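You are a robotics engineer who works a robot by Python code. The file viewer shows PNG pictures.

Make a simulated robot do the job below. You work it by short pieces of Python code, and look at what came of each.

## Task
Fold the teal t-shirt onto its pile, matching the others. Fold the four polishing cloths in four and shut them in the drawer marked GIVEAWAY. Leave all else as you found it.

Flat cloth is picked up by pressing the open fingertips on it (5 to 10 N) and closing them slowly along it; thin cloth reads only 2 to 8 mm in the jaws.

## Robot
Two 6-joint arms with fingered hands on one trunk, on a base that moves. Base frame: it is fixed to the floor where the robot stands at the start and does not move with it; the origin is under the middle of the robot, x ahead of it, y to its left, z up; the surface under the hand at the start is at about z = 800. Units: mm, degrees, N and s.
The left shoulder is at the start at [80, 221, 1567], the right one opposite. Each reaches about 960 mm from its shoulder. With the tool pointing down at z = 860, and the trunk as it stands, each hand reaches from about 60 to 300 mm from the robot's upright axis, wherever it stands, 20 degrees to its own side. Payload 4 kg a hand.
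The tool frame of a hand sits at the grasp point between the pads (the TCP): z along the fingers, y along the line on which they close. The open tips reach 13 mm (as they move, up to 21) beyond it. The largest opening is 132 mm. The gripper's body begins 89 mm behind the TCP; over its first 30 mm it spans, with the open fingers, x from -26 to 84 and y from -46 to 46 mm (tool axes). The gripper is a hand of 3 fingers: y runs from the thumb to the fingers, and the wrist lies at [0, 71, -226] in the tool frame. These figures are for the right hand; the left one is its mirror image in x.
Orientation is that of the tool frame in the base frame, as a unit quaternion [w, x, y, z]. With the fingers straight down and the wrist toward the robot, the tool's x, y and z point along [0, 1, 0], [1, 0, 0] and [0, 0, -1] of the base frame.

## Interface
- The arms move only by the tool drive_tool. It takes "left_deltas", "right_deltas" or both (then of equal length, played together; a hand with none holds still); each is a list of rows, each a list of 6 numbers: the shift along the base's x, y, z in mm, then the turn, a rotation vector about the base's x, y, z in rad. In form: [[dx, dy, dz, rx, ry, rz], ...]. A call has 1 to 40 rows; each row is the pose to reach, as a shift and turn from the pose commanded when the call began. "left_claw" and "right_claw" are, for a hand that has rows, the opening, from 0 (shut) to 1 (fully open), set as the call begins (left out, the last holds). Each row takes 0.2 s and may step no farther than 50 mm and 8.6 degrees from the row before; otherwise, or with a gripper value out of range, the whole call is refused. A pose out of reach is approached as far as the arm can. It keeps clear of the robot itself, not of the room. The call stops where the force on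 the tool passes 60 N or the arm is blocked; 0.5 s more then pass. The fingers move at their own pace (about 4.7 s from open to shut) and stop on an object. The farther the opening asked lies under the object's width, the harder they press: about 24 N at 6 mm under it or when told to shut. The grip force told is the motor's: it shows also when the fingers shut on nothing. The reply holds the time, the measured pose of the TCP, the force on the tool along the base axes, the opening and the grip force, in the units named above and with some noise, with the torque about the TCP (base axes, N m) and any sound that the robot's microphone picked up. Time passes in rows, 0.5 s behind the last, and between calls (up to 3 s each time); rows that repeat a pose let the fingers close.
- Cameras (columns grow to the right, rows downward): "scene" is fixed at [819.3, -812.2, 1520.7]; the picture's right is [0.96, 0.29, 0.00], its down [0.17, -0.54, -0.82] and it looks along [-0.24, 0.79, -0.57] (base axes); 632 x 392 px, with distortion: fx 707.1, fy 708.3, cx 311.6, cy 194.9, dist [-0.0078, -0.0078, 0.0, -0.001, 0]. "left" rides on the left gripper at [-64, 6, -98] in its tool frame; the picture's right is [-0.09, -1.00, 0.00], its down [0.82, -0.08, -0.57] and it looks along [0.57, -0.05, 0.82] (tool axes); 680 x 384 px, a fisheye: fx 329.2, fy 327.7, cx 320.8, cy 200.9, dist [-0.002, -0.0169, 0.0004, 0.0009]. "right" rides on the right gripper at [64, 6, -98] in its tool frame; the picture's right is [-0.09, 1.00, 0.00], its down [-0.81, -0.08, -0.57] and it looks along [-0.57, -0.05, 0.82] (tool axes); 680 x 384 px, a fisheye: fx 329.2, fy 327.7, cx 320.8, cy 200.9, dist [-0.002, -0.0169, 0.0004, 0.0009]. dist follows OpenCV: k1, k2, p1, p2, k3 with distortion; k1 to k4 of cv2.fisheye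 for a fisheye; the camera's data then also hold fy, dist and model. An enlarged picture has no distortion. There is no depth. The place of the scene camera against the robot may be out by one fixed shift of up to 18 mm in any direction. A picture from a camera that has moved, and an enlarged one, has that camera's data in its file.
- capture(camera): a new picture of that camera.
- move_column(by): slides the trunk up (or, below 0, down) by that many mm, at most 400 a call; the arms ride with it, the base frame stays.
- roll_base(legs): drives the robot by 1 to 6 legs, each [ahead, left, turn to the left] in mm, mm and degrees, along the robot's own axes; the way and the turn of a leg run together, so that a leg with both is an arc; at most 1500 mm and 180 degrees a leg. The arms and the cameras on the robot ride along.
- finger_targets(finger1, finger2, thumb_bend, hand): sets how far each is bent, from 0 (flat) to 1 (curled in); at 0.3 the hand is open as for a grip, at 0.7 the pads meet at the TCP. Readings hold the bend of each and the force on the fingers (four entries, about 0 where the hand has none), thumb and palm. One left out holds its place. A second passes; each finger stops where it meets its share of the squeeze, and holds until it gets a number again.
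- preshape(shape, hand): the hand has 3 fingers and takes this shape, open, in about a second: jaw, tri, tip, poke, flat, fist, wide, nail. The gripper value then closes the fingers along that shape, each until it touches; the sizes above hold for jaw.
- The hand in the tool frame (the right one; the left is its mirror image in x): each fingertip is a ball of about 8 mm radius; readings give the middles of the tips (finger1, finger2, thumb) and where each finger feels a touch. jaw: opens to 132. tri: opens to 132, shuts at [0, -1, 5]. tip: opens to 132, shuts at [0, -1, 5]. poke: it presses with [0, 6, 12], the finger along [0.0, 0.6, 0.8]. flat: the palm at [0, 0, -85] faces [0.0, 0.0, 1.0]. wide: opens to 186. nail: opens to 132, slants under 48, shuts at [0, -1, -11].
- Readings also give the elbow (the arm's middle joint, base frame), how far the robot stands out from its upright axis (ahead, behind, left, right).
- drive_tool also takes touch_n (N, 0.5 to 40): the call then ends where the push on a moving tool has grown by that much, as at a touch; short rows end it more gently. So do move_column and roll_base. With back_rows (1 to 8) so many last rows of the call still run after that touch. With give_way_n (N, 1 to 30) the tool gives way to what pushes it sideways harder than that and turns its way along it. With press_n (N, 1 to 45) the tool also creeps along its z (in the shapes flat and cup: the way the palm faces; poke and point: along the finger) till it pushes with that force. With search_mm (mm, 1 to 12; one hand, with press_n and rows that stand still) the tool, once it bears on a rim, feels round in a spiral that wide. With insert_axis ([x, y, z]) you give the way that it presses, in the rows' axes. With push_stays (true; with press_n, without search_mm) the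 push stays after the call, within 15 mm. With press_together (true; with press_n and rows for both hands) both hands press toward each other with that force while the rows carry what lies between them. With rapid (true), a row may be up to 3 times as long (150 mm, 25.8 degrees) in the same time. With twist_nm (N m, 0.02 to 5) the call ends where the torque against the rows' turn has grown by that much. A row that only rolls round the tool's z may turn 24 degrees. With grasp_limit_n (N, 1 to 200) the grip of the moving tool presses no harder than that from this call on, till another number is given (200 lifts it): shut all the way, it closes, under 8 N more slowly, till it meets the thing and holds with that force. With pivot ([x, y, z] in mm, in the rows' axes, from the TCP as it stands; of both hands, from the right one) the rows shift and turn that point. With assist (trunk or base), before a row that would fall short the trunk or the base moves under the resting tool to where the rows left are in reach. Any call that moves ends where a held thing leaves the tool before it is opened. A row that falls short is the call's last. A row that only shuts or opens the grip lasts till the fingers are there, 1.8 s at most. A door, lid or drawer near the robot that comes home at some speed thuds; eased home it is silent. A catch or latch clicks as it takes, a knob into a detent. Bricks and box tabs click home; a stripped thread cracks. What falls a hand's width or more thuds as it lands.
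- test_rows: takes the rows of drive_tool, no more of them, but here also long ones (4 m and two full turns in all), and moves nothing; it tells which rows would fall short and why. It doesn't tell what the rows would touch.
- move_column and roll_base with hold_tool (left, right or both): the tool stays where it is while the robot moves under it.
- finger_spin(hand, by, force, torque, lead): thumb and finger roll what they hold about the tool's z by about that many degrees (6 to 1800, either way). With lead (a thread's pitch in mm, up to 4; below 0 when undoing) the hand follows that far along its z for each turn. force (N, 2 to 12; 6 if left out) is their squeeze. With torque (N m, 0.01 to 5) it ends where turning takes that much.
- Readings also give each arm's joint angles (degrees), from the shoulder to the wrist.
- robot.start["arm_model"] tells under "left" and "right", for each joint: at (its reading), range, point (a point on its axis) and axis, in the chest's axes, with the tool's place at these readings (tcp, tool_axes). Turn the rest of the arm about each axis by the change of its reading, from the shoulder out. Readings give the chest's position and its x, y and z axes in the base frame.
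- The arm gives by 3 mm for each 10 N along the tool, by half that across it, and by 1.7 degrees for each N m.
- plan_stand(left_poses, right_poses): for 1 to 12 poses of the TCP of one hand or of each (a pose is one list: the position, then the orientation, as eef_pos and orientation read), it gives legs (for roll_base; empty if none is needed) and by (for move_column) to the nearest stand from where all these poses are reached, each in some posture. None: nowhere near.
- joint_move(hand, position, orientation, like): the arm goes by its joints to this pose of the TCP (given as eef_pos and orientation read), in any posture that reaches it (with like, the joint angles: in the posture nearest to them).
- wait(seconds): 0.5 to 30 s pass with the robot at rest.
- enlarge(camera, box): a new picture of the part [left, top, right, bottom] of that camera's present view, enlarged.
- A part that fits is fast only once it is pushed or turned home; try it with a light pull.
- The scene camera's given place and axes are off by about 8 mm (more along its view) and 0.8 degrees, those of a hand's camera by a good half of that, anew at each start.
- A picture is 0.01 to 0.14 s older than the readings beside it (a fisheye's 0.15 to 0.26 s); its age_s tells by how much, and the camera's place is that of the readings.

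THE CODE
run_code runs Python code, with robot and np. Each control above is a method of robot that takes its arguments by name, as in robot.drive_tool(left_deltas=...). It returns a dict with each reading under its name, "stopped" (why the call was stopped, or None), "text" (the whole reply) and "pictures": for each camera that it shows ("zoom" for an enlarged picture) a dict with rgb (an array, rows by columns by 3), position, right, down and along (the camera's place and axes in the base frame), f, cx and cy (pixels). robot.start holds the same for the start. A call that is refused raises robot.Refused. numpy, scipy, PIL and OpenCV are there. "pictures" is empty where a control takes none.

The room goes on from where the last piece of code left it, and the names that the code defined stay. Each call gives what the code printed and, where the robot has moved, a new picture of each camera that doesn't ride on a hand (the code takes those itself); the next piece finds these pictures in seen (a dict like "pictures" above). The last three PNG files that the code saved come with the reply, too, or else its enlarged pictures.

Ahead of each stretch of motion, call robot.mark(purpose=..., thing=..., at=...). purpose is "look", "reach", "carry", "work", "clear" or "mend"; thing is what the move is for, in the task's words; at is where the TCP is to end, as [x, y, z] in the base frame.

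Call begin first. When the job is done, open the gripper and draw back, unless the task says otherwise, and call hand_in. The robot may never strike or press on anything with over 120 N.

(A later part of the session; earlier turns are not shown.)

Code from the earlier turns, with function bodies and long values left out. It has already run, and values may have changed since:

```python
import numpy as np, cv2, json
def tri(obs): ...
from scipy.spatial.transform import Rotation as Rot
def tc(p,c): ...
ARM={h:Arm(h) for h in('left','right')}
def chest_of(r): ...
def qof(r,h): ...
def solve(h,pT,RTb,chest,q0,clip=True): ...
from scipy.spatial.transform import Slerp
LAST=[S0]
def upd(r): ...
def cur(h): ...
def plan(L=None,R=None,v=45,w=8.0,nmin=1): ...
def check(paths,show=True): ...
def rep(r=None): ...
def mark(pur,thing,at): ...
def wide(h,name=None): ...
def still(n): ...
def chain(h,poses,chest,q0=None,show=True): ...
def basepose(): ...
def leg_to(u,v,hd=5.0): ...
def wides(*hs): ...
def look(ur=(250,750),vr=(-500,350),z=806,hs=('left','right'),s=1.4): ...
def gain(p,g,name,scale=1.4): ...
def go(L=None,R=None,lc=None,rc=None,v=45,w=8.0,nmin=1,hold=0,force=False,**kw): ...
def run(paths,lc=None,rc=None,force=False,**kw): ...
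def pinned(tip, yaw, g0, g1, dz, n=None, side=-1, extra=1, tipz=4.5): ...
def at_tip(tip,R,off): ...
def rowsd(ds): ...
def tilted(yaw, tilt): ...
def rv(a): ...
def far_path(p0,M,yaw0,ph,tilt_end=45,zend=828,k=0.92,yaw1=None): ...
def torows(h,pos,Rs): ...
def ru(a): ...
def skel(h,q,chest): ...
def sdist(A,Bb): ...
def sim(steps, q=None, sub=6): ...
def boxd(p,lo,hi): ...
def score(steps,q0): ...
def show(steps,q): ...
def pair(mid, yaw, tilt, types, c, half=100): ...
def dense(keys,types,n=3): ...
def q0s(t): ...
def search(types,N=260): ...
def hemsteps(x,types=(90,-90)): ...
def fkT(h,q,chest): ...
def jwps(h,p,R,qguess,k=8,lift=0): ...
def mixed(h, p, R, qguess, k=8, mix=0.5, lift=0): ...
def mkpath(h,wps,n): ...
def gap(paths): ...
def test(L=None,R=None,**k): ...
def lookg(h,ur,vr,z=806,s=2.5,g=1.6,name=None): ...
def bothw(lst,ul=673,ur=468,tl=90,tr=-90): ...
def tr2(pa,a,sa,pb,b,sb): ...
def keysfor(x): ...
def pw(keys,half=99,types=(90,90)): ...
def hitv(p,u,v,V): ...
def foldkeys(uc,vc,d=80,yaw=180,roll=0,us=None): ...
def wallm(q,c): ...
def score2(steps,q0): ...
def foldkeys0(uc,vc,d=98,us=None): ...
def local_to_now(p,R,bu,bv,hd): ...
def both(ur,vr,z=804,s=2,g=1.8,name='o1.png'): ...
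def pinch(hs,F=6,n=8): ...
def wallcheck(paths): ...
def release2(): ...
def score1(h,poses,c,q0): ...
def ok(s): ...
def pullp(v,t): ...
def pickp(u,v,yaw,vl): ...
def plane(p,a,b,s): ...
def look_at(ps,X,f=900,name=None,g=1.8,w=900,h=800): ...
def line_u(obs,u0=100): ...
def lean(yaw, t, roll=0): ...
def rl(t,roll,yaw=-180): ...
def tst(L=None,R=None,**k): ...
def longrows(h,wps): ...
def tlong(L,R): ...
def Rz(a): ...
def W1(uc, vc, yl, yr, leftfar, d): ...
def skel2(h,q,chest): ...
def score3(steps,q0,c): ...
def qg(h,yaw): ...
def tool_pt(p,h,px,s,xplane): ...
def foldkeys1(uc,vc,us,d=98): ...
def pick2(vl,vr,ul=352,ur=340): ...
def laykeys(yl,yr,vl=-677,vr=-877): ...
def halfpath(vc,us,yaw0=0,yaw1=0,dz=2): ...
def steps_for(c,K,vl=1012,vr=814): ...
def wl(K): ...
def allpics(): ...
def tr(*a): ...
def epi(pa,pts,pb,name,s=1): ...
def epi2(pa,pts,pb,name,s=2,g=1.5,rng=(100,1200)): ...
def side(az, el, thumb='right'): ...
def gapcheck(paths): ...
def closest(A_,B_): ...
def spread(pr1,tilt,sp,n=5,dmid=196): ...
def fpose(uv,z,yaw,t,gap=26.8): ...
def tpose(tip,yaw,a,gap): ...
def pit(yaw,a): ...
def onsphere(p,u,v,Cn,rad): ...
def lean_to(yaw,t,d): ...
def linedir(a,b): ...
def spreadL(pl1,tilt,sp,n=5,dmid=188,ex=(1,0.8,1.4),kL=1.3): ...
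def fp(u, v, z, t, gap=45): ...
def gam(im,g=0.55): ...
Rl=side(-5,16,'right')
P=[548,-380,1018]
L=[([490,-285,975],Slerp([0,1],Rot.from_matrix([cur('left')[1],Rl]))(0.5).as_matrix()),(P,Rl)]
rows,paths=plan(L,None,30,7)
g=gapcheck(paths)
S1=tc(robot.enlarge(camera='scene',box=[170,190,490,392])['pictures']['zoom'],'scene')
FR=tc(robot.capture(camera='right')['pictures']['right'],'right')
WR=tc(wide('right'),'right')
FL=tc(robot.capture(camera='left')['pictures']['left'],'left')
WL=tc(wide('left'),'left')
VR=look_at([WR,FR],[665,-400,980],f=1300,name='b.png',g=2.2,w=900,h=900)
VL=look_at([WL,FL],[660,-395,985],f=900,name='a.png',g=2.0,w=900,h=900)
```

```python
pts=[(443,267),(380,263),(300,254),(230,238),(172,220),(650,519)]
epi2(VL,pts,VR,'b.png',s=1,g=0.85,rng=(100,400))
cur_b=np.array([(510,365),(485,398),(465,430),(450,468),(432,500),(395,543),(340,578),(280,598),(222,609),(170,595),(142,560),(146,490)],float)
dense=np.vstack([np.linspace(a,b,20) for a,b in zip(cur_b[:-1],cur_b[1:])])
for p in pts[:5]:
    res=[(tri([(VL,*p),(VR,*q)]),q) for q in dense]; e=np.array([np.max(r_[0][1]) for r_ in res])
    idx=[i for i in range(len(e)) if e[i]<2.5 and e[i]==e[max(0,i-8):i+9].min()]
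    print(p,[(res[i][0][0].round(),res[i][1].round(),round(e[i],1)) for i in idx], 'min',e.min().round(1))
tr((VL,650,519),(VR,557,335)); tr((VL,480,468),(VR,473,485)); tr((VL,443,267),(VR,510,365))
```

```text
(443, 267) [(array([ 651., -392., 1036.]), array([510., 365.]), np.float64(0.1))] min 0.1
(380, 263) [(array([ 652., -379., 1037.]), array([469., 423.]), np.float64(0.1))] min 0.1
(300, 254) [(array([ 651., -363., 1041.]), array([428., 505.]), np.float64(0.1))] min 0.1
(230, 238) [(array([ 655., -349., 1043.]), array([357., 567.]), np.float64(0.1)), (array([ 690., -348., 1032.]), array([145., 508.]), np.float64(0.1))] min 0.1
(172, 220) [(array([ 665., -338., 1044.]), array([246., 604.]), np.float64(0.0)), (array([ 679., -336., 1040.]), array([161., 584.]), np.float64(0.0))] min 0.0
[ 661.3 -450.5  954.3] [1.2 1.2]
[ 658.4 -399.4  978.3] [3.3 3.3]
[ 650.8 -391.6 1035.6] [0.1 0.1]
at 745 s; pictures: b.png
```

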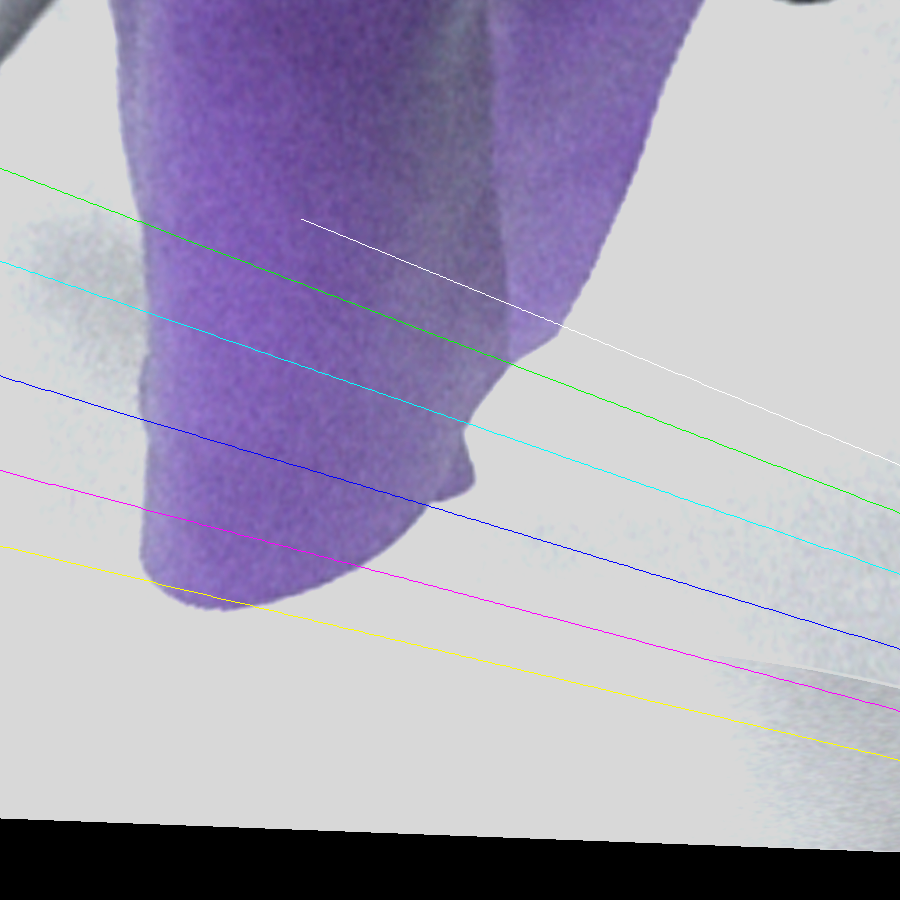

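```python
C3=np.array([661.3,-450.5,954.3])
b,s1=linedir((VL,(650,519),(560,500)),(VR,(557,335),(512,363)))
u_,s2=linedir((VL,(650,519),(700,398)),(VR,(557,335),(620,207)))
n=np.cross(b,u_); print(b.round(2),round(s1,2),u_.round(2),round(s2,2),'angle',np.degrees(np.arccos(b@u_)).round(),'normal',(n/np.linalg.norm(n)).round(2))
flap=np.degrees(np.arctan2(-b[1],-b[0])); print('flap az',flap)
c=chest_of(LAST[0]); qR=qof(LAST[0],'right'); qL=qof(LAST[0],'left'); off=C3-cur('right')[0]; res=[]
for u0 in (665,710,750):
 for v0 in (-400,-470,-540):
  for yw in (-50,-65,-80,-95):
   for tl in (76,60,45):
    P=np.array([u0,v0,1178.]); q,e=solve('right',P,pit(yw,tl),c,qR)
    if e>1 or ARM['right'].margin(q)<2: continue
    Cn=P+Rz(yw+32)@off
    for az in (-10,5,20,35):
     for el in (8,18):
        Rl=side(az,el,'right'); ok=True; g=999; mm=999; qq=qL
        for back in (70,-10):
            qq,e2=solve('left',Cn+[0,0,10]-back*Rl[:,2],Rl,c,qq)
            if e2>1: ok=False;break
            g=min(g,sdist(skel('right',q,c),skel('left',qq,c))); mm=min(mm,ARM['left'].margin(qq))
        if ok and g>20 and mm>8: res.append((abs((flap+yw+32-(az+180)+180)%360-180).round(),u0,v0,yw,tl,az,el,round(g),round(mm),qq.round(),q.round()))
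res.sort(key=lambda r:(r[0],-r[7]))
for x in res[:22]: print(x)
```

```text
[0.5 0.9 0.1] 0.5 [-0.2 -0.1  1. ] 0.8 angle 97.0 normal [ 0.9 -0.5  0.1]
flap az -117.53167203132115
(np.float64(6.0), 710, -400, -80, 45, 20, 8, 142, 59, array([-36.,   8.,  61.,  51.,  22.,  48.]), array([ -32.,   54.,   51.,   -5., -108.,  110.]))
(np.float64(6.0), 710, -470, -95, 45, 5, 8, 142, 60, array([-36.,   8.,  62.,   8.,  15.,  87.]), array([ -26.,   53.,   55.,   -5., -110.,  119.]))
(np.float64(6.0), 750, -400, -80, 45, 20, 8, 142, 51, array([-33.,  14.,  53.,  41.,  21.,  58.]), array([-31.,  65.,  29.,  -5., -97., 109.]))
(np.float64(6.0), 750, -470, -95, 45, 5, 8, 142, 51, array([-33.,  14.,  53.,  -4.,  17.,  99.]), array([ -25.,   63.,   34.,   -4., -100.,  118.]))
(np.float64(6.0), 750, -540, -95, 45, 5, 8, 142, 36, array([-40.,  24.,  38.,  15.,  23.,  82.]), array([ -19.,   55.,   50.,   -5., -107.,  112.]))
(np.float64(6.0), 710, -400, -80, 60, 20, 8, 138, 59, array([-36.,   8.,  61.,  51.,  22.,  48.]), array([ -36.,   59.,   36.,  -18., -103.,  112.]))
(np.float64(6.0), 710, -470, -95, 60, 5, 8, 138, 60, array([-36.,   8.,  62.,   8.,  15.,  87.]), array([ -30.,   59.,   36.,  -17., -106.,  120.]))
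(np.float64(6.0), 710, -540, -95, 60, 5, 8, 138, 47, array([-44.,  17.,  49.,  28.,  20.,  69.]), array([ -24.,   51.,   53.,  -19., -112.,  112.]))
(np.float64(6.0), 750, -540, -95, 60, 5, 8, 138, 36, array([-40.,  24.,  38.,  15.,  23.,  82.]), array([ -23.,   62.,   31.,  -18., -102.,  115.]))
(np.float64(6.0), 750, -470, -80, 45, 20, 8, 135, 35, array([-40.,  24.,  37.,  46.,  30.,  56.]), array([ -26.,   55.,   50.,   -5., -107.,  103.]))
(np.float64(6.0), 665, -400, -80, 76, 20, 8, 134, 54, array([-41.,   2.,  69.,  61.,  25.,  39.]), array([ -42.,   55.,   37.,  -32., -109.,  115.]))
(np.float64(6.0), 665, -470, -95, 76, 5, 8, 134, 56, array([-41.,   2.,  69.,  27.,  14.,  70.]), array([ -35.,   55.,   36.,  -30., -112.,  122.]))
(np.float64(6.0), 710, -540, -95, 76, 5, 8, 134, 47, array([-44.,  17.,  49.,  28.,  20.,  69.]), array([ -27.,   57.,   33.,  -32., -107.,  117.]))
(np.float64(6.0), 750, -470, -80, 60, 20, 8, 127, 35, array([-40.,  24.,  37.,  46.,  30.,  56.]), array([ -30.,   58.,   38.,  -19., -102.,  105.]))
(np.float64(6.0), 710, -470, -80, 60, 20, 8, 126, 47, array([-44.,  17.,  49.,  56.,  29.,  45.]), array([ -31.,   49.,   56.,  -20., -111.,  104.]))
(np.float64(6.0), 710, -470, -80, 76, 20, 8, 125, 47, array([-44.,  17.,  49.,  56.,  29.,  45.]), array([ -35.,   52.,   41.,  -34., -107.,  107.]))
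(np.float64(6.0), 665, -400, -95, 45, 5, 18, 122, 28, array([-30.,  -6.,  84.,  70.,  -5.,  31.]), array([ -33.,   52.,   57.,   -4., -112.,  126.]))
(np.float64(6.0), 710, -400, -95, 45, 5, 18, 122, 55, array([-27.,   0.,  77.,  80.,  -9.,  20.]), array([ -31.,   62.,   37.,   -4., -102.,  125.]))
(np.float64(6.0), 710, -470, -95, 45, 5, 18, 122, 14, array([-36.,   6.,  70., -46.,  -0., 148.]), array([ -26.,   53.,   55.,   -5., -110.,  119.]))
(np.float64(6.0), 750, -470, -95, 45, 5, 18, 122, 10, array([-32.,  12.,  63., -60.,   3., 162.]), array([ -25.,   63.,   34.,   -4., -100.,  118.]))
(np.float64(6.0), 665, -400, -95, 60, 5, 18, 119, 28, array([-30.,  -6.,  84.,  70.,  -5.,  31.]), array([ -37.,   59.,   37.,  -16., -108.,  127.]))
(np.float64(6.0), 710, -470, -95, 60, 5, 18, 119, 14, array([-36.,   6.,  70., -46.,  -0., 148.]), array([ -30.,   59.,   36.,  -17., -106.,  120.]))
at 745 s; pictures: none, as the robot has not moved
```

```python
P=np.array([675,-420,1178.]); yw=-85; Cn=P+Rz(yw+32)@off; Rl=side(10,12,'right'); print(Cn.round())
R=[(P,pit(yw,76),0.85),(P,pit(yw,76),1)]
L=[([545,-420,995],side(3,14,'right'),0.55),(Cn+[0,0,10]-72*Rl[:,2],Rl,1)]
rows,paths=plan(L,R,20,4.5); g=gapcheck(paths); print(g); check(paths); assert g>20
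mark('reach','purple polishing cloth',Cn+[10,0,12])
r=go(L,R,v=20,w=4.5); print(r['right_fingertips'])
```

```text
[ 633. -448.  954.]
48.710233688584196
left n 16 max err 107 min margin -1 q min [-49. -23.  85. -99. -21.  25.] max [-24.  -8. 106.  72.  -1. 173.] end [-49.  -8.  85. -99. -20. 173.]
right n 16 max err 0 min margin 5 q min [ -44.   24.   28.  -38. -110.   65.] max [ -39.   59.   91.  -31. -103.  119.] end [ -39.   59.   28.  -31. -106.  119.]
left n 16 max err 107 min margin -1 q min [-49. -23.  85. -99. -21.  25.] max [-24.  -8. 106.  72.  -1. 173.] end [-49.  -8.  85. -99. -20. 173.]
right n 16 max err 0 min margin 5 q min [ -44.   24.   28.  -38. -110.   65.] max [ -39.   59.   91.  -31. -103.  119.] end [ -39.   59.   28.  -31. -106.  119.]
left hand would fall short: row 8, 9, 10, 11, 12, 13, 14, 15, 16 (row 8: the arm can't take that pose from this posture; short by 3.0 mm and 1.0 degrees; another posture of the arm reaches the last pose; with assist the robot looks for a place from which the rows are in reach)
Traceback (most recent call last):
  File "code343", line 7, in <module>
    r=go(L,R,v=20,w=4.5); print(r['right_fingertips'])
  File "code34", line 7, in go
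    check(paths); print('\n'.join(l for l in t.split('\n') if 'fingertips at' not in l)); raise Exception('not in reach; nothing moved')
                                                                                          ^^^^^^^^^^^^^^^^^^^^^^^^^^^^^^^^^^^^^^^^^^^^^^
Exception: not in reach; nothing moved
at 745 s; pictures: scene
```

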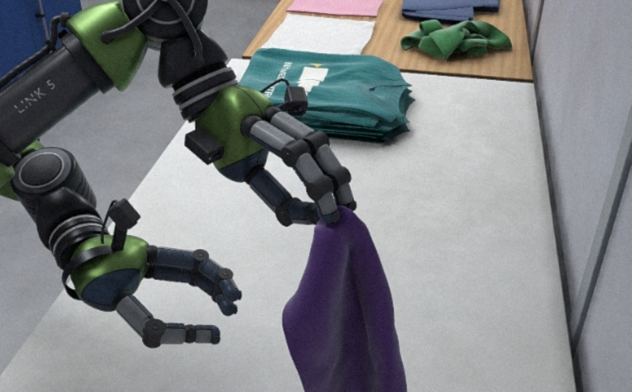

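```python
FR=tc(robot.capture(camera='right')['pictures']['right'],'right'); WR=tc(wide('right'),'right')
FL=tc(robot.capture(camera='left')['pictures']['left'],'left'); WL=tc(wide('left'),'left')
VR=look_at([WR,FR],Cn+[20,0,20],f=1000,name='b.png',g=1.7,w=900,h=900)
VL=look_at([WL,FL],Cn+[10,0,25],f=750,name='a.png',g=1.8,w=900,h=900)
```

```text
at 745 s; pictures: b.png, a.png
```

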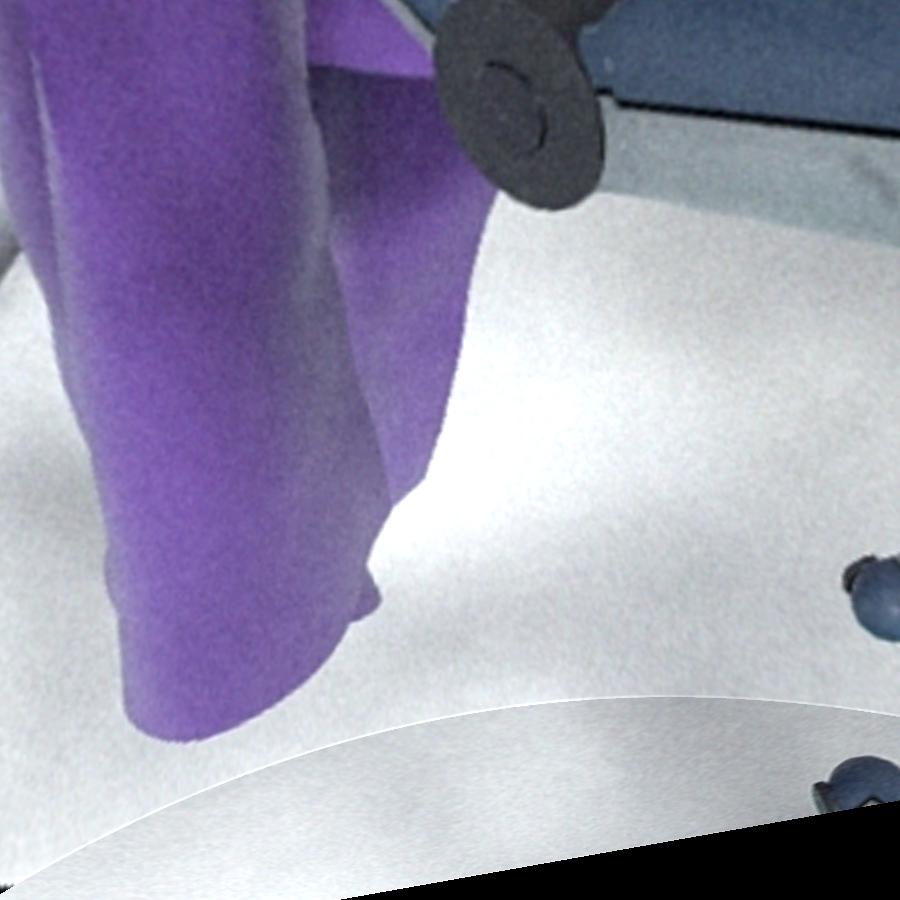

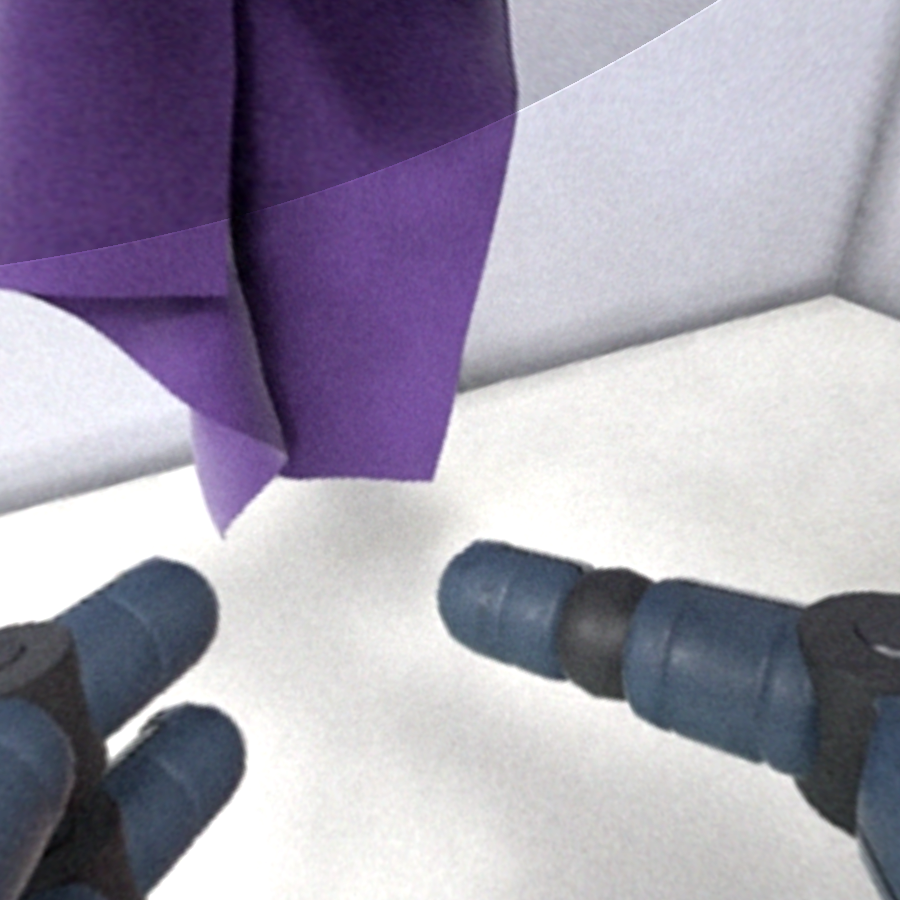

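```python
res=[]
for u0 in (620,650,680):
 for v0 in (-320,-360,-400):
  for yw in (-80,-90,-100):
   for tl in (76,62):
    P=np.array([u0,v0,1178.]); q,e=solve('right',P,pit(yw,tl),c,qR)
    if e>1 or ARM['right'].margin(q)<3: continue
    Cn=P+Rz(yw+32)@off
    for az in (-15,-5,5,15):
     for el in (18,26,34):
        Rl=side(az,el,'right'); ok=True; g=999; mm=999; qq=qL; q5=-99
        for back in (70,-10):
            qq,e2=solve('left',Cn+[0,0,10]-back*Rl[:,2],Rl,c,qq)
            if e2>1: ok=False;break
            g=min(g,sdist(skel('right',q,c),skel('left',qq,c))); mm=min(mm,ARM['left'].margin(qq)); q5=max(q5,qq[4])
        if ok and g>20 and mm>8 and q5<-13: res.append((abs((flap+yw+32-(az+180)+180)%360-180).round(),el,u0,v0,yw,tl,az,round(g),round(mm),qq.round(),q.round()))
res.sort(key=lambda r:(r[0]+r[1],-r[7]))
for x in res[:20]: print(x)
```

```text
(np.float64(1.0), 18, 620, -360, -100, 62, -5, 117, 39, array([-19., -16.,  93.,  85., -26.,  10.]), array([ -41.,   60.,   33.,  -15., -110.,  137.]))
(np.float64(1.0), 18, 650, -400, -100, 62, -5, 117, 45, array([-24.,  -9.,  87.,  83., -21.,  14.]), array([ -37.,   60.,   34.,  -16., -109.,  133.]))
(np.float64(9.0), 18, 620, -320, -90, 62, -5, 113, 37, array([-12., -17.,  93.,  85., -32.,   9.]), array([ -45.,   64.,   26.,  -16., -105.,  132.]))
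(np.float64(9.0), 18, 620, -360, -100, 62, -15, 113, 39, array([-11., -15.,  92.,  84., -43.,   8.]), array([ -41.,   60.,   33.,  -15., -110.,  137.]))
(np.float64(9.0), 18, 650, -360, -90, 62, -5, 113, 43, array([-18., -11.,  88.,  84., -26.,  12.]), array([ -41.,   61.,   31.,  -17., -106.,  127.]))
(np.float64(9.0), 18, 650, -400, -100, 62, -15, 113, 45, array([-17.,  -9.,  87.,  83., -37.,  10.]), array([ -37.,   60.,   34.,  -16., -109.,  133.]))
(np.float64(9.0), 18, 680, -400, -90, 62, -5, 113, 50, array([-23.,  -4.,  82.,  83., -22.,  14.]), array([ -37.,   61.,   32.,  -18., -105.,  123.]))
(np.float64(9.0), 18, 650, -400, -90, 76, -5, 109, 46, array([-25.,  -8.,  86.,  83., -20.,  14.]), array([ -41.,   65.,   15.,  -28., -104.,  129.]))
(np.float64(1.0), 26, 620, -320, -90, 62, 5, 102, 36, array([-20., -17.,  98.,  54., -20.,  49.]), array([ -45.,   64.,   26.,  -16., -105.,  132.]))
(np.float64(1.0), 26, 620, -360, -100, 62, -5, 102, 36, array([-19., -15.,  97.,  64., -30.,  36.]), array([ -41.,   60.,   33.,  -15., -110.,  137.]))
(np.float64(1.0), 26, 650, -360, -80, 62, 15, 102, 22, array([-31.,  -7.,  90., -19., -13., 128.]), array([ -43.,   53.,   47.,  -20., -111.,  116.]))
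(np.float64(1.0), 26, 650, -360, -90, 62, 5, 102, 40, array([-25., -10.,  93.,  43., -17.,  61.]), array([ -41.,   61.,   31.,  -17., -106.,  127.]))
(np.float64(1.0), 26, 650, -400, -100, 62, -5, 102, 40, array([-24.,  -9.,  92.,  59., -26.,  43.]), array([ -37.,   60.,   34.,  -16., -109.,  133.]))
(np.float64(1.0), 26, 680, -400, -80, 62, 15, 102, 21, array([-34.,   0.,  82., -29., -14., 139.]), array([ -38.,   53.,   48.,  -21., -110.,  112.]))
(np.float64(1.0), 26, 680, -400, -90, 62, 5, 102, 46, array([-28.,  -3.,  86.,  33., -15.,  72.]), array([ -37.,   61.,   32.,  -18., -105.,  123.]))
(np.float64(1.0), 26, 650, -360, -80, 76, 15, 98, 22, array([-31.,  -7.,  90., -19., -13., 128.]), array([ -45.,   63.,   19.,  -30., -103.,  123.]))
(np.float64(1.0), 26, 650, -400, -90, 76, 5, 98, 43, array([-31.,  -7.,  90.,  25., -14.,  81.]), array([ -41.,   65.,   15.,  -28., -104.,  129.]))
(np.float64(1.0), 26, 680, -400, -80, 76, 15, 98, 21, array([-34.,   0.,  82., -29., -14., 139.]), array([ -41.,   60.,   27.,  -32., -104.,  117.]))
(np.float64(9.0), 26, 620, -320, -80, 62, 5, 99, 36, array([-21., -16.,  97.,  52., -20.,  51.]), array([ -47.,   55.,   43.,  -19., -111.,  121.]))
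(np.float64(9.0), 26, 620, -320, -90, 62, -5, 99, 35, array([-12., -16.,  98.,  68., -36.,  31.]), array([ -45.,   64.,   26.,  -16., -105.,  132.]))
at 745 s; pictures: none, as the robot has not moved
```

```python
P=np.array([650,-390,1178.]); yw=-88; Cn=P+Rz(yw+32)@off; Rl=side(-3,19,'right'); print(Cn.round())
R=[(P,pit(yw,67),0.9),(P,pit(yw,67),1)]
L=[(Cn+[0,0,10]-72*Rl[:,2],Rl,0.6),(Cn+[0,0,10]-72*Rl[:,2],Rl,1)]
rows,paths=plan(L,R,20,4.5); g=gapcheck(paths); print(g); check(paths); assert g>20
mark('reach','purple polishing cloth',Cn+[10,0,12])
r=go(L,R,v=20,w=4.5); print(r['right_fingertips'])
```

```text
[ 606. -416.  954.]
51.305496571988414
left n 16 max err 0 min margin 41 q min [-33. -22. 101.  61. -22.  25.] max [-24. -20. 106.  72. -12.  39.] end [-33. -20. 101.  61. -12.  39.]
right n 16 max err 0 min margin 2 q min [ -45.   24.   39.  -36. -113.   65.] max [ -41.   56.   91.  -23. -103.  122.] end [ -41.   56.   39.  -23. -111.  122.]
t 748.8 stopped None base [85.0, -413.2, 4.2] chest [88.3, -410.7, 1515.6]
  left [ 538.2 -412.   987.4] y ['0.05', '1.00', '0.00'] z ['0.94', '-0.05', '-0.33'] F [0.9, -0.7, 2.2] gap 31.6 grip 0.1 q [-33. -21. 102.  60. -11.  41.]
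  right [ 650.2 -389.5 1177.9] y ['0.01', '-0.39', '0.92'] z ['0.04', '-0.92', '-0.39'] F [-0.2, 0.6, 0.7] gap 0.0 grip 20.3 q [ -41.   54.   42.  -23. -112.  122.]
[[12.0, 3.1, 4.5], [-11.0, 6.6, 5.0], [-0.1, -5.1, 3.3]]
at 749 s; pictures: scene
```

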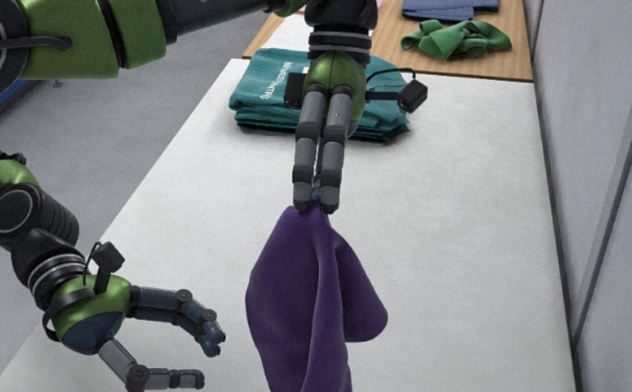

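```python
FR=tc(robot.capture(camera='right')['pictures']['right'],'right'); WR=tc(wide('right'),'right')
FL=tc(robot.capture(camera='left')['pictures']['left'],'left'); WL=tc(wide('left'),'left')
VR=look_at([WR,FR],Cn+[20,0,20],f=1000,name='b.png',g=1.7,w=900,h=900)
VL=look_at([WL,FL],Cn+[10,0,35],f=650,name='a.png',g=1.8,w=900,h=900)
S1=tc(robot.enlarge(camera='scene',box=[150,230,410,392])['pictures']['zoom'],'scene'); gain(S1,1.5,'c.png',1.6)
```

```text
at 749 s; pictures: b.png, a.png, c.png
```

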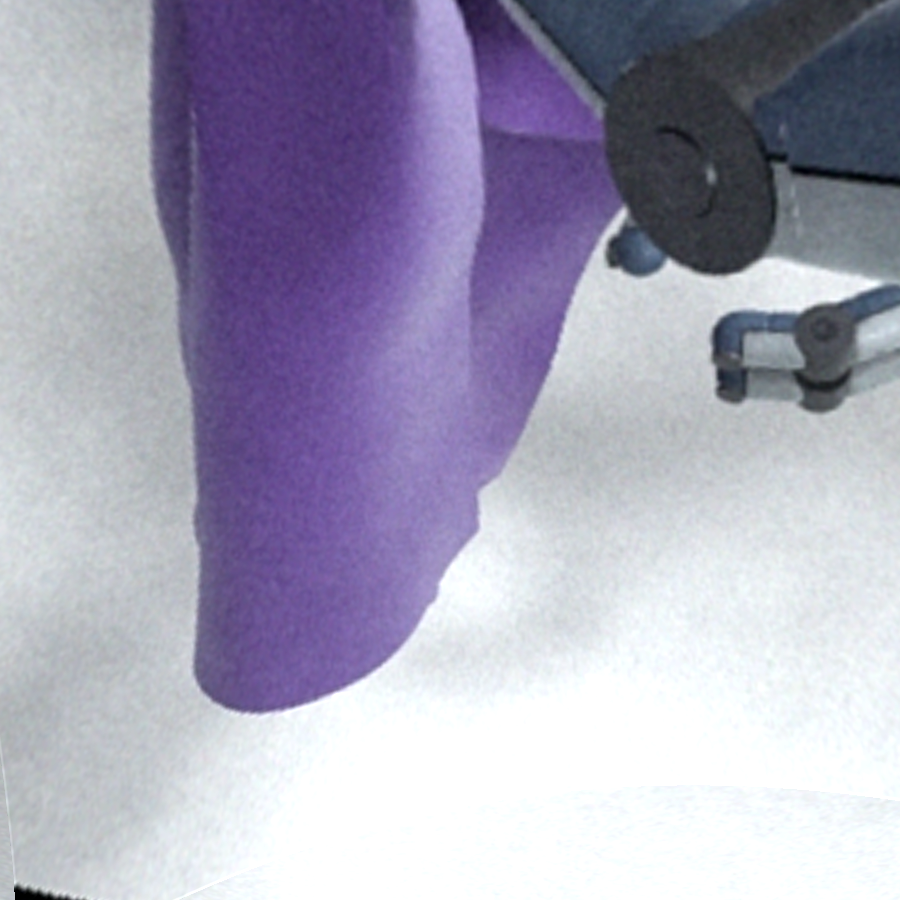

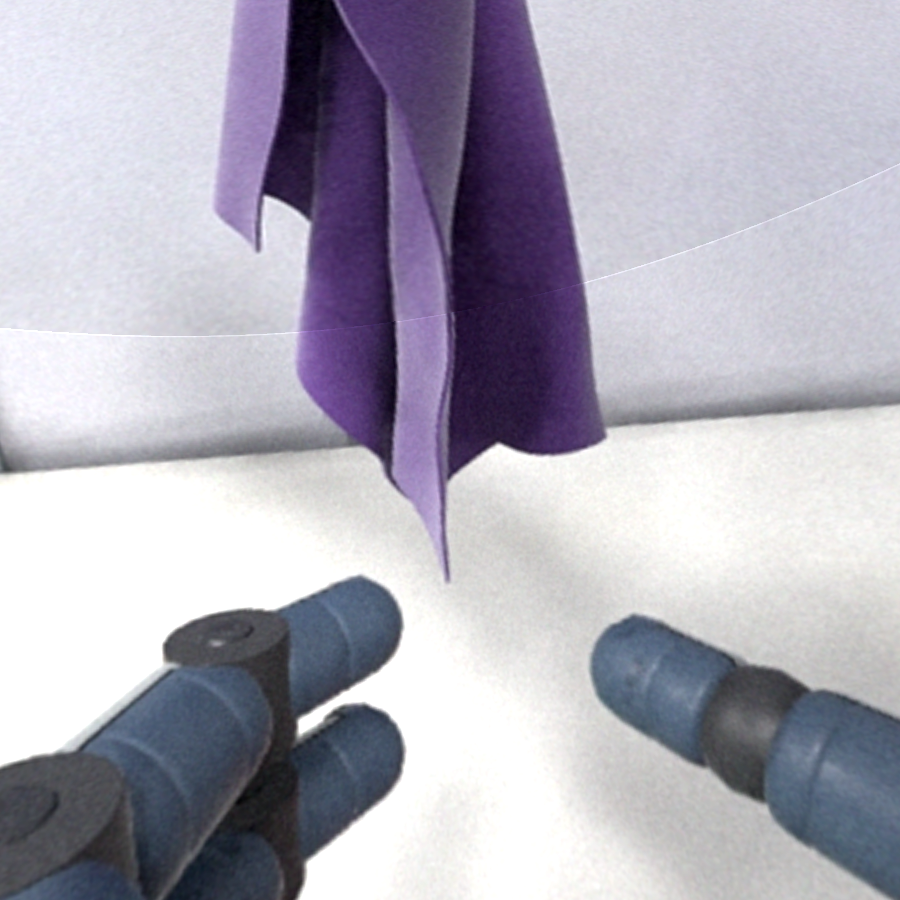

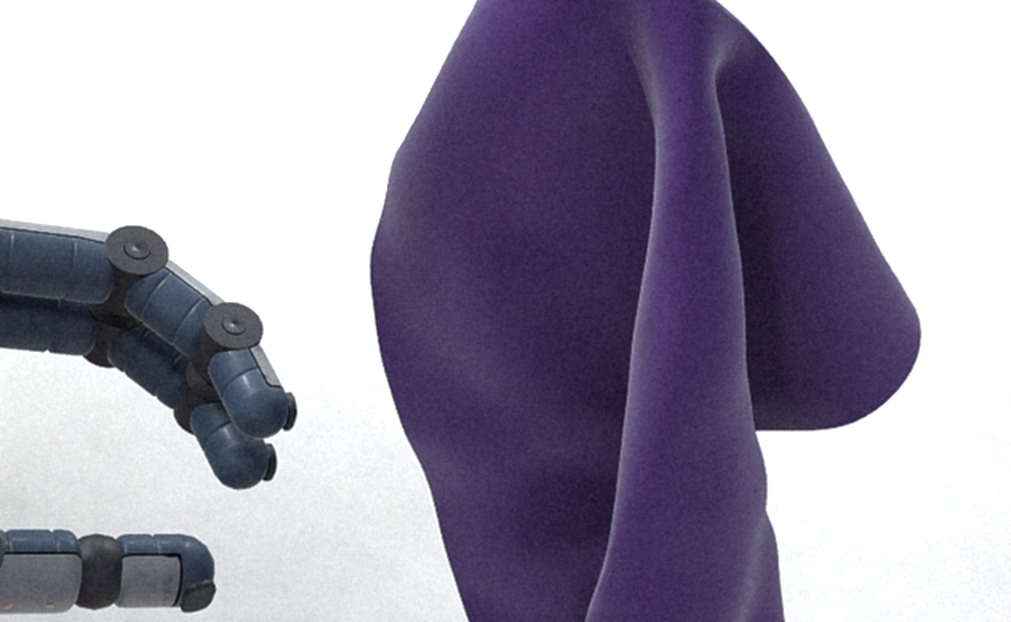

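```python
C=tr((VL,447,582),(VR,500,473))
b,s1=linedir((VL,(447,582),(415,503)),(VR,(500,473),(480,490)))
u_,s2=linedir((VL,(447,582),(445,470)),(VR,(500,473),(530,420)))
n=np.cross(b,u_); print(b.round(2),round(s1,2),u_.round(2),round(s2,2),'angle',np.degrees(np.arccos(b@u_)).round(),'normal',(n/np.linalg.norm(n)).round(2))
for pt in [(467,620),(432,490),(400,420)]: print(hitv(S1,pt[0]/1.6,pt[1]/1.6,C[1]).round())
```

```text
[ 610.  -412.9  948.6] [0.9 0.9]
[ 0.9 -0.1 -0.5] 0.07 [-0.3  0.1  0.9] 0.61 angle 138.0 normal [-0.  -1.   0.1]
[ 608. -413.  956.]
[ 601. -413. 1003.]
[ 594. -413. 1027.]
at 749 s; pictures: none, as the robot has not moved
```

```python
mark('reach','purple polishing cloth',[617,-411,968])
r=go(L=[([617,-411,968],side(-2,19,'right'))],lc=0.17,v=16,w=4)
FL=tc(robot.capture(camera='left')['pictures']['left'],'left'); WL=tc(wide('left'),'left')
VL=look_at([WL,FL],[622,-411,968],f=900,name='a.png',g=1.6,w=900,h=800)
S1=tc(robot.enlarge(camera='scene',box=[190,305,330,392])['pictures']['zoom'],'scene'); gain(S1,1.5,'c.png',1.4)
```

```text
t 750.5 stopped None base [85.0, -413.2, 4.2] chest [89.0, -410.9, 1515.6]
  left [ 617.  -410.9  968.4] y ['0.04', '1.00', '0.00'] z ['0.95', '-0.04', '-0.32'] F [0.6, -1.0, 2.5] gap 22.3 grip 0.1 q [-25. -10.  90.  76. -18.  22.]
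  right [ 650.4 -389.5 1177.8] y ['0.02', '-0.39', '0.92'] z ['0.03', '-0.92', '-0.39'] F [0.0, 0.5, 0.5] gap 0.0 grip 19.9 q [ -41.   54.   43.  -23. -112.  122.]
at 751 s; pictures: scene, a.png, c.png
```

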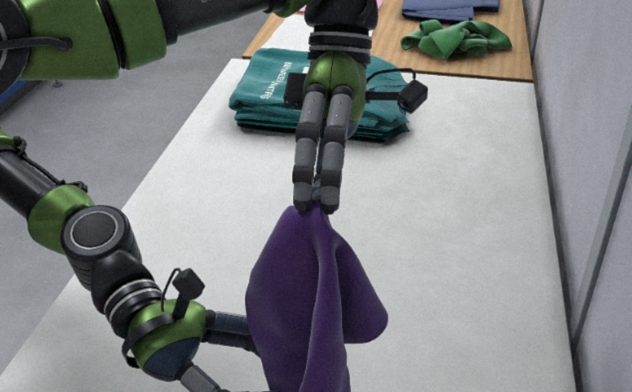

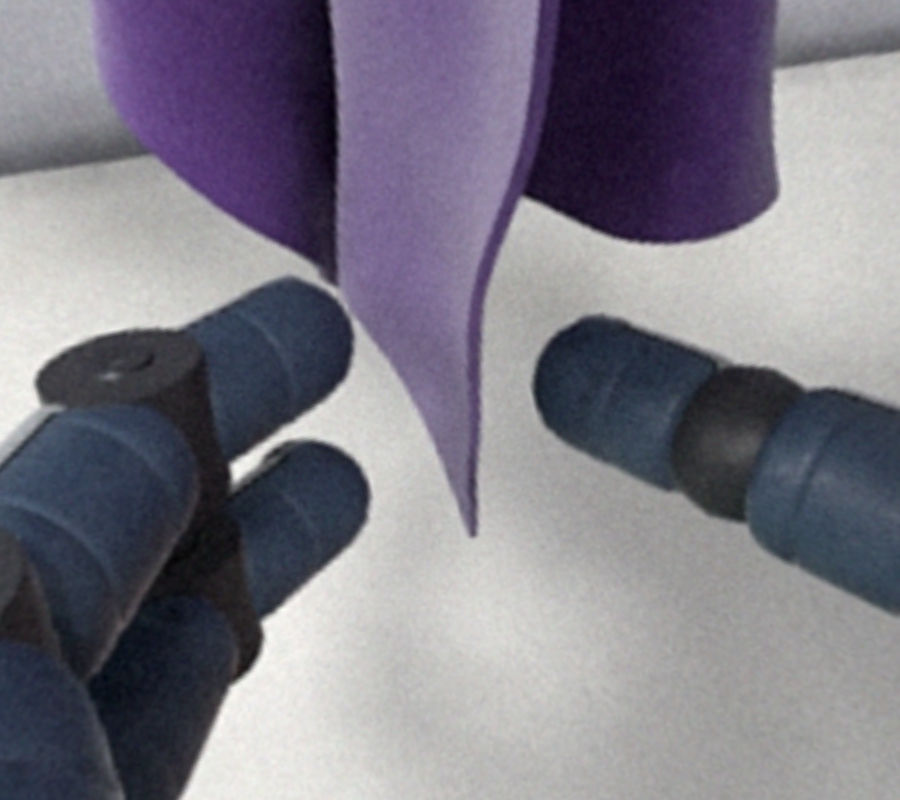

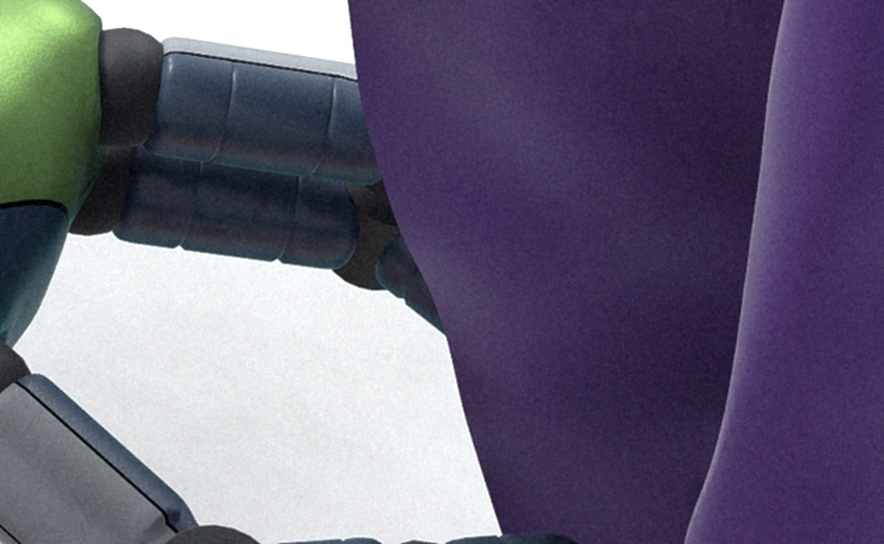

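```python
r=upd(robot.drive_tool(left_deltas=still(4),left_claw=0,grasp_limit_n=20)); rep(r); print(r['left_fingertips'])
FL=tc(robot.capture(camera='left')['pictures']['left'],'left'); WL=tc(wide('left'),'left')
VL=look_at([WL,FL],[622,-411,968],f=900,name='a.png',g=1.6,w=900,h=800)
def mixR(a,b,f): return Slerp([0,1],Rot.from_matrix([a,b]))(f).as_matrix()
Rl0=cur('left')[1]; Rl1=pit(5,70)
L1=[([617,-400,975],mixR(Rl0,Rl1,0.1),1),([618,-375,1010],mixR(Rl0,Rl1,0.5),2),([620,-345,1075],Rl1,3)]
R1=[([648,-470,1165],pit(-55,66),1),([642,-535,1120],pit(-25,66),2),([635,-555,1040],pit(0,62),3)]
rows,paths=plan(L1,R1,24,6); print(gapcheck(paths),wallcheck(paths)); check(paths); print(np.linalg.norm(paths['left'][0]-paths['right'][0],axis=1).round())
```

```text
t 752.9 stopped None base [85.0, -413.2, 4.2] chest [88.8, -410.8, 1515.6]
  left [ 616.8 -410.9  968.4] y ['0.04', '1.00', '0.00'] z ['0.95', '-0.04', '-0.32'] F [0.4, -0.8, 2.6] gap 0.0 grip 19.7 q [-25. -10.  90.  76. -18.  23.]
  right [ 650.3 -389.5 1177.9] y ['0.02', '-0.39', '0.92'] z ['0.03', '-0.92', '-0.39'] F [0.1, 0.8, 0.2] gap 0.0 grip 20.6 q [ -41.   54.   43.  -23. -112.  122.]
[[-12.4, 1.2, 5.8], [12.1, 3.6, 6.8], [0.2, -8.3, 4.5]]
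10.529398445283547 401
left n 24 max err 0 min margin 31 q min [-27. -10.  89. -16. -84.  24.] max [-23.  -5. 114.  74. -18.  50.] end [-27.  -5. 114. -16. -84.  31.]
right n 24 max err 3 min margin -1 q min [ -41.   -3.   44.  -29. -116.   13.] max [-15.  53. 113.  -5. -86. 119.] end [-15.  -3. 111.  -5. -86.  13.]
[213. 212. 210. 209. 207. 206. 205. 205. 205. 203. 202. 200. 199. 198. 197. 195. 194. 194. 194. 196. 200. 205. 210. 213.]
at 753 s; pictures: scene, a.png
```

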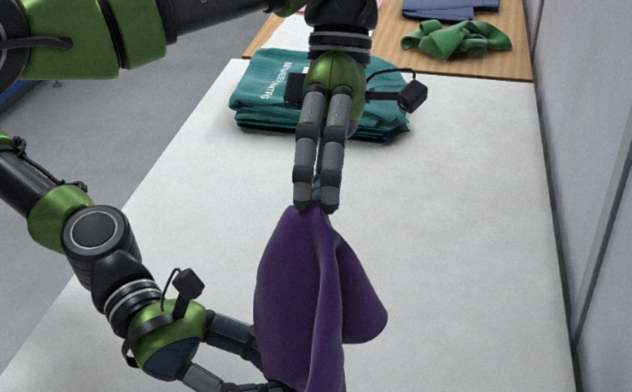

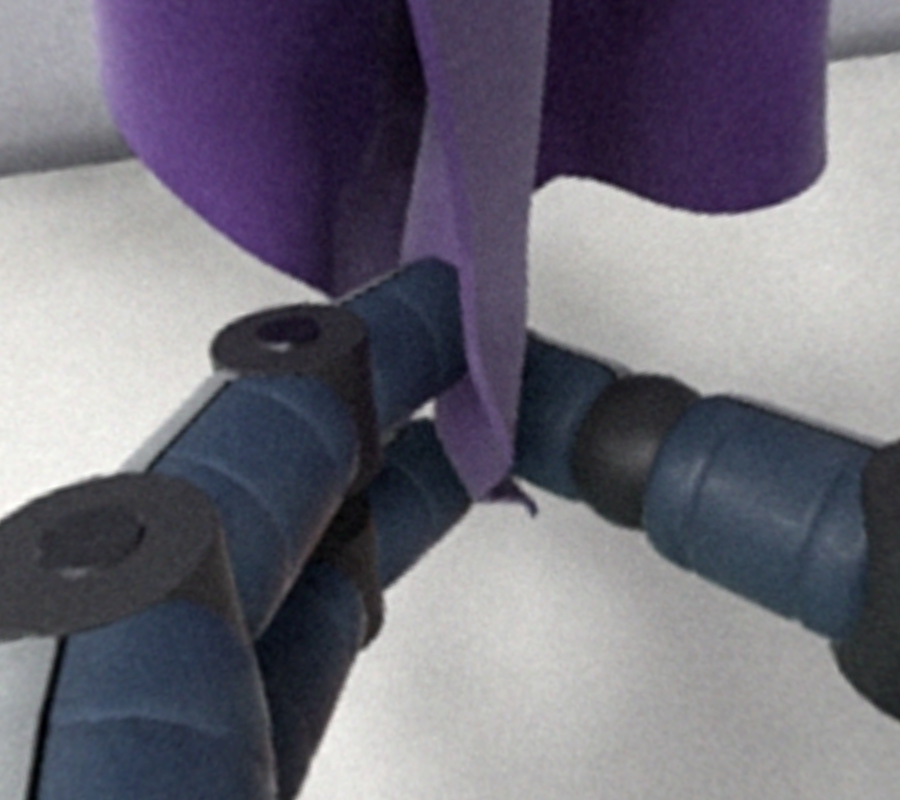

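```python
L1=[([620,-398,972],mixR(Rl0,Rl1,0.05),1),([624,-365,1005],mixR(Rl0,Rl1,0.45),2),([630,-335,1080],Rl1,3)]
R1=[([660,-475,1160],pit(-55,72),1),([655,-535,1112],pit(-20,70),2),([645,-545,1030],pit(0,62),3)]
rows,paths=plan(L1,R1,24,6); g=gapcheck(paths); print(g,wallcheck(paths)); check(paths); print(np.linalg.norm(paths['left'][0]-paths['right'][0],axis=1).round()); print(tst(L1,R1,v=24,w=6))
```

```text
12.55209221341962 401
left n 26 max err 0 min margin 30 q min [-25. -10.  89. -15. -85.  23.] max [-20.  -4. 114.  75. -18.  46.] end [-25.  -4. 114. -15. -85.  29.]
right n 26 max err 0 min margin 0 q min [ -41.   -1.   43.  -34. -115.   14.] max [-16.  54. 111.  -5. -85. 120.] end [-16.  -1. 107.  -5. -85.  14.]
[213. 212. 210. 209. 208. 207. 207. 207. 207. 207. 207. 206. 206. 206. 205. 205. 203. 201. 199. 198. 198. 199. 202. 208. 213. 216.]
every row is in reach
at 756 s; pictures: scene
```

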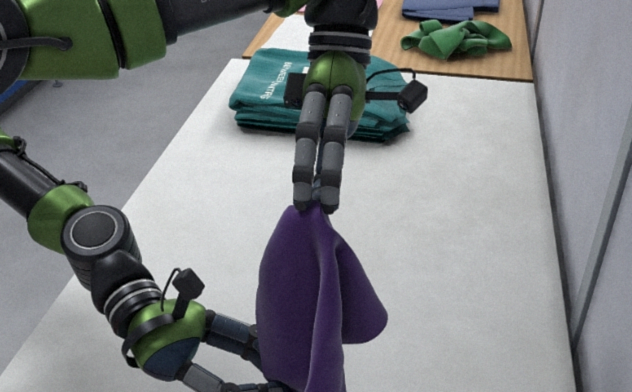

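```python
mark('mend','purple polishing cloth',[680,-380,1178])
r=go(L1,R1,v=24,w=6); print(r['left_fingertips'])
L2=[([632,-335,1085],pit(6,70),2),([650,-350,1140],pit(18,74),6),([680,-380,1178],pit(35,76),12)]
R2=[([641,-545,1028],pit(0,58),2),([590,-580,1020],pit(0,56),6),([530,-590,1000],pit(0,58),12)]
rows,paths=plan(L2,R2,24,6,nmin=13); g=gapcheck(paths); print(g,wallcheck(paths)); check(paths); assert g>10
r=go(L2,R2,rc=0.26,v=24,w=6,nmin=13); print(r['left_fingertips'])
```

```text
t 762.2 stopped None base [85.0, -413.2, 4.2] chest [87.9, -412.5, 1515.6]
  left [ 630.1 -337.2 1080. ] y ['0.34', '0.03', '0.94'] z ['0.94', '0.08', '-0.34'] F [1.3, -4.5, 0.8] gap 0.0 grip 20.4 q [-26.  -4. 115. -15. -85.  29.]
  right [ 644.2 -545.8 1030. ] y ['0.47', '-0.00', '0.88'] z ['0.88', '0.00', '-0.47'] F [-1.5, 2.2, 1.2] gap 0.0 grip 20.1 q [-16.  -2. 108.  -5. -85.  14.]
[[-12.5, 0.7, 5.6], [12.3, 4.3, 6.2], [0.5, -6.4, 5.1]]
31.819563881050115 383
left n 13 max err 0 min margin 12 q min [ -37.   -4.   97.  -35. -103.   29.] max [-25.  20. 114. -15. -85.  60.] end [ -37.   20.   97.  -35. -103.   60.]
right n 13 max err 0 min margin 24 q min [-16. -19. 107.  -5. -91.  10.] max [-12.   0. 120.  -3. -84.  14.] end [-12. -19. 120.  -3. -84.  11.]
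t 766.1 stopped None base [85.0, -413.2, 4.1] chest [87.9, -413.3, 1515.6]
  left [ 680.2 -378.1 1177.6] y ['0.19', '0.14', '0.97'] z ['0.80', '0.56', '-0.24'] F [0.1, 0.0, 2.8] gap 0.0 grip 20.4 q [ -37.   19.   99.  -35. -103.   60.]
  right [ 530.3 -590.   999.8] y ['0.53', '0.00', '0.85'] z ['0.85', '0.00', '-0.53'] F [-0.4, -0.8, 0.1] gap 34.0 grip 0.0 q [-13. -19. 121.  -4. -84.  12.]
[[-12.5, 0.7, 5.6], [12.3, 4.3, 6.2], [0.5, -6.4, 5.1]]
at 766 s; pictures: scene
```

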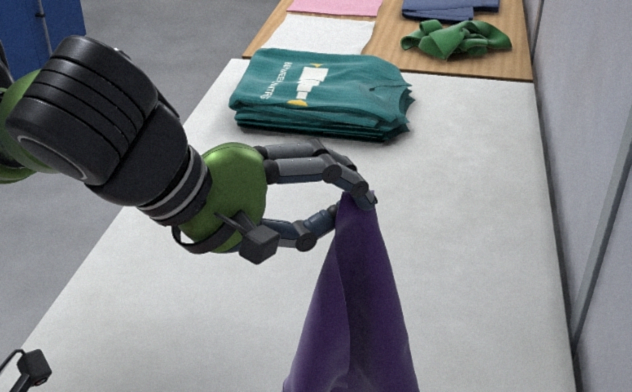

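```python
S1=tc(robot.enlarge(camera='scene',box=[190,190,510,392])['pictures']['zoom'],'scene'); gain(S1,1.5,'c.png',1.6)
FL=tc(robot.capture(camera='left')['pictures']['left'],'left'); WL=tc(wide('left'),'left')
VL=look_at([WL,FL],[680,-380,1020],f=650,name='a.png',g=1.8,w=900,h=900)
WR=tc(wide('right'),'right'); gain(WR,1.4,'b.png',1.2)
```

```text
at 768 s; pictures: c.png, a.png, b.png
```

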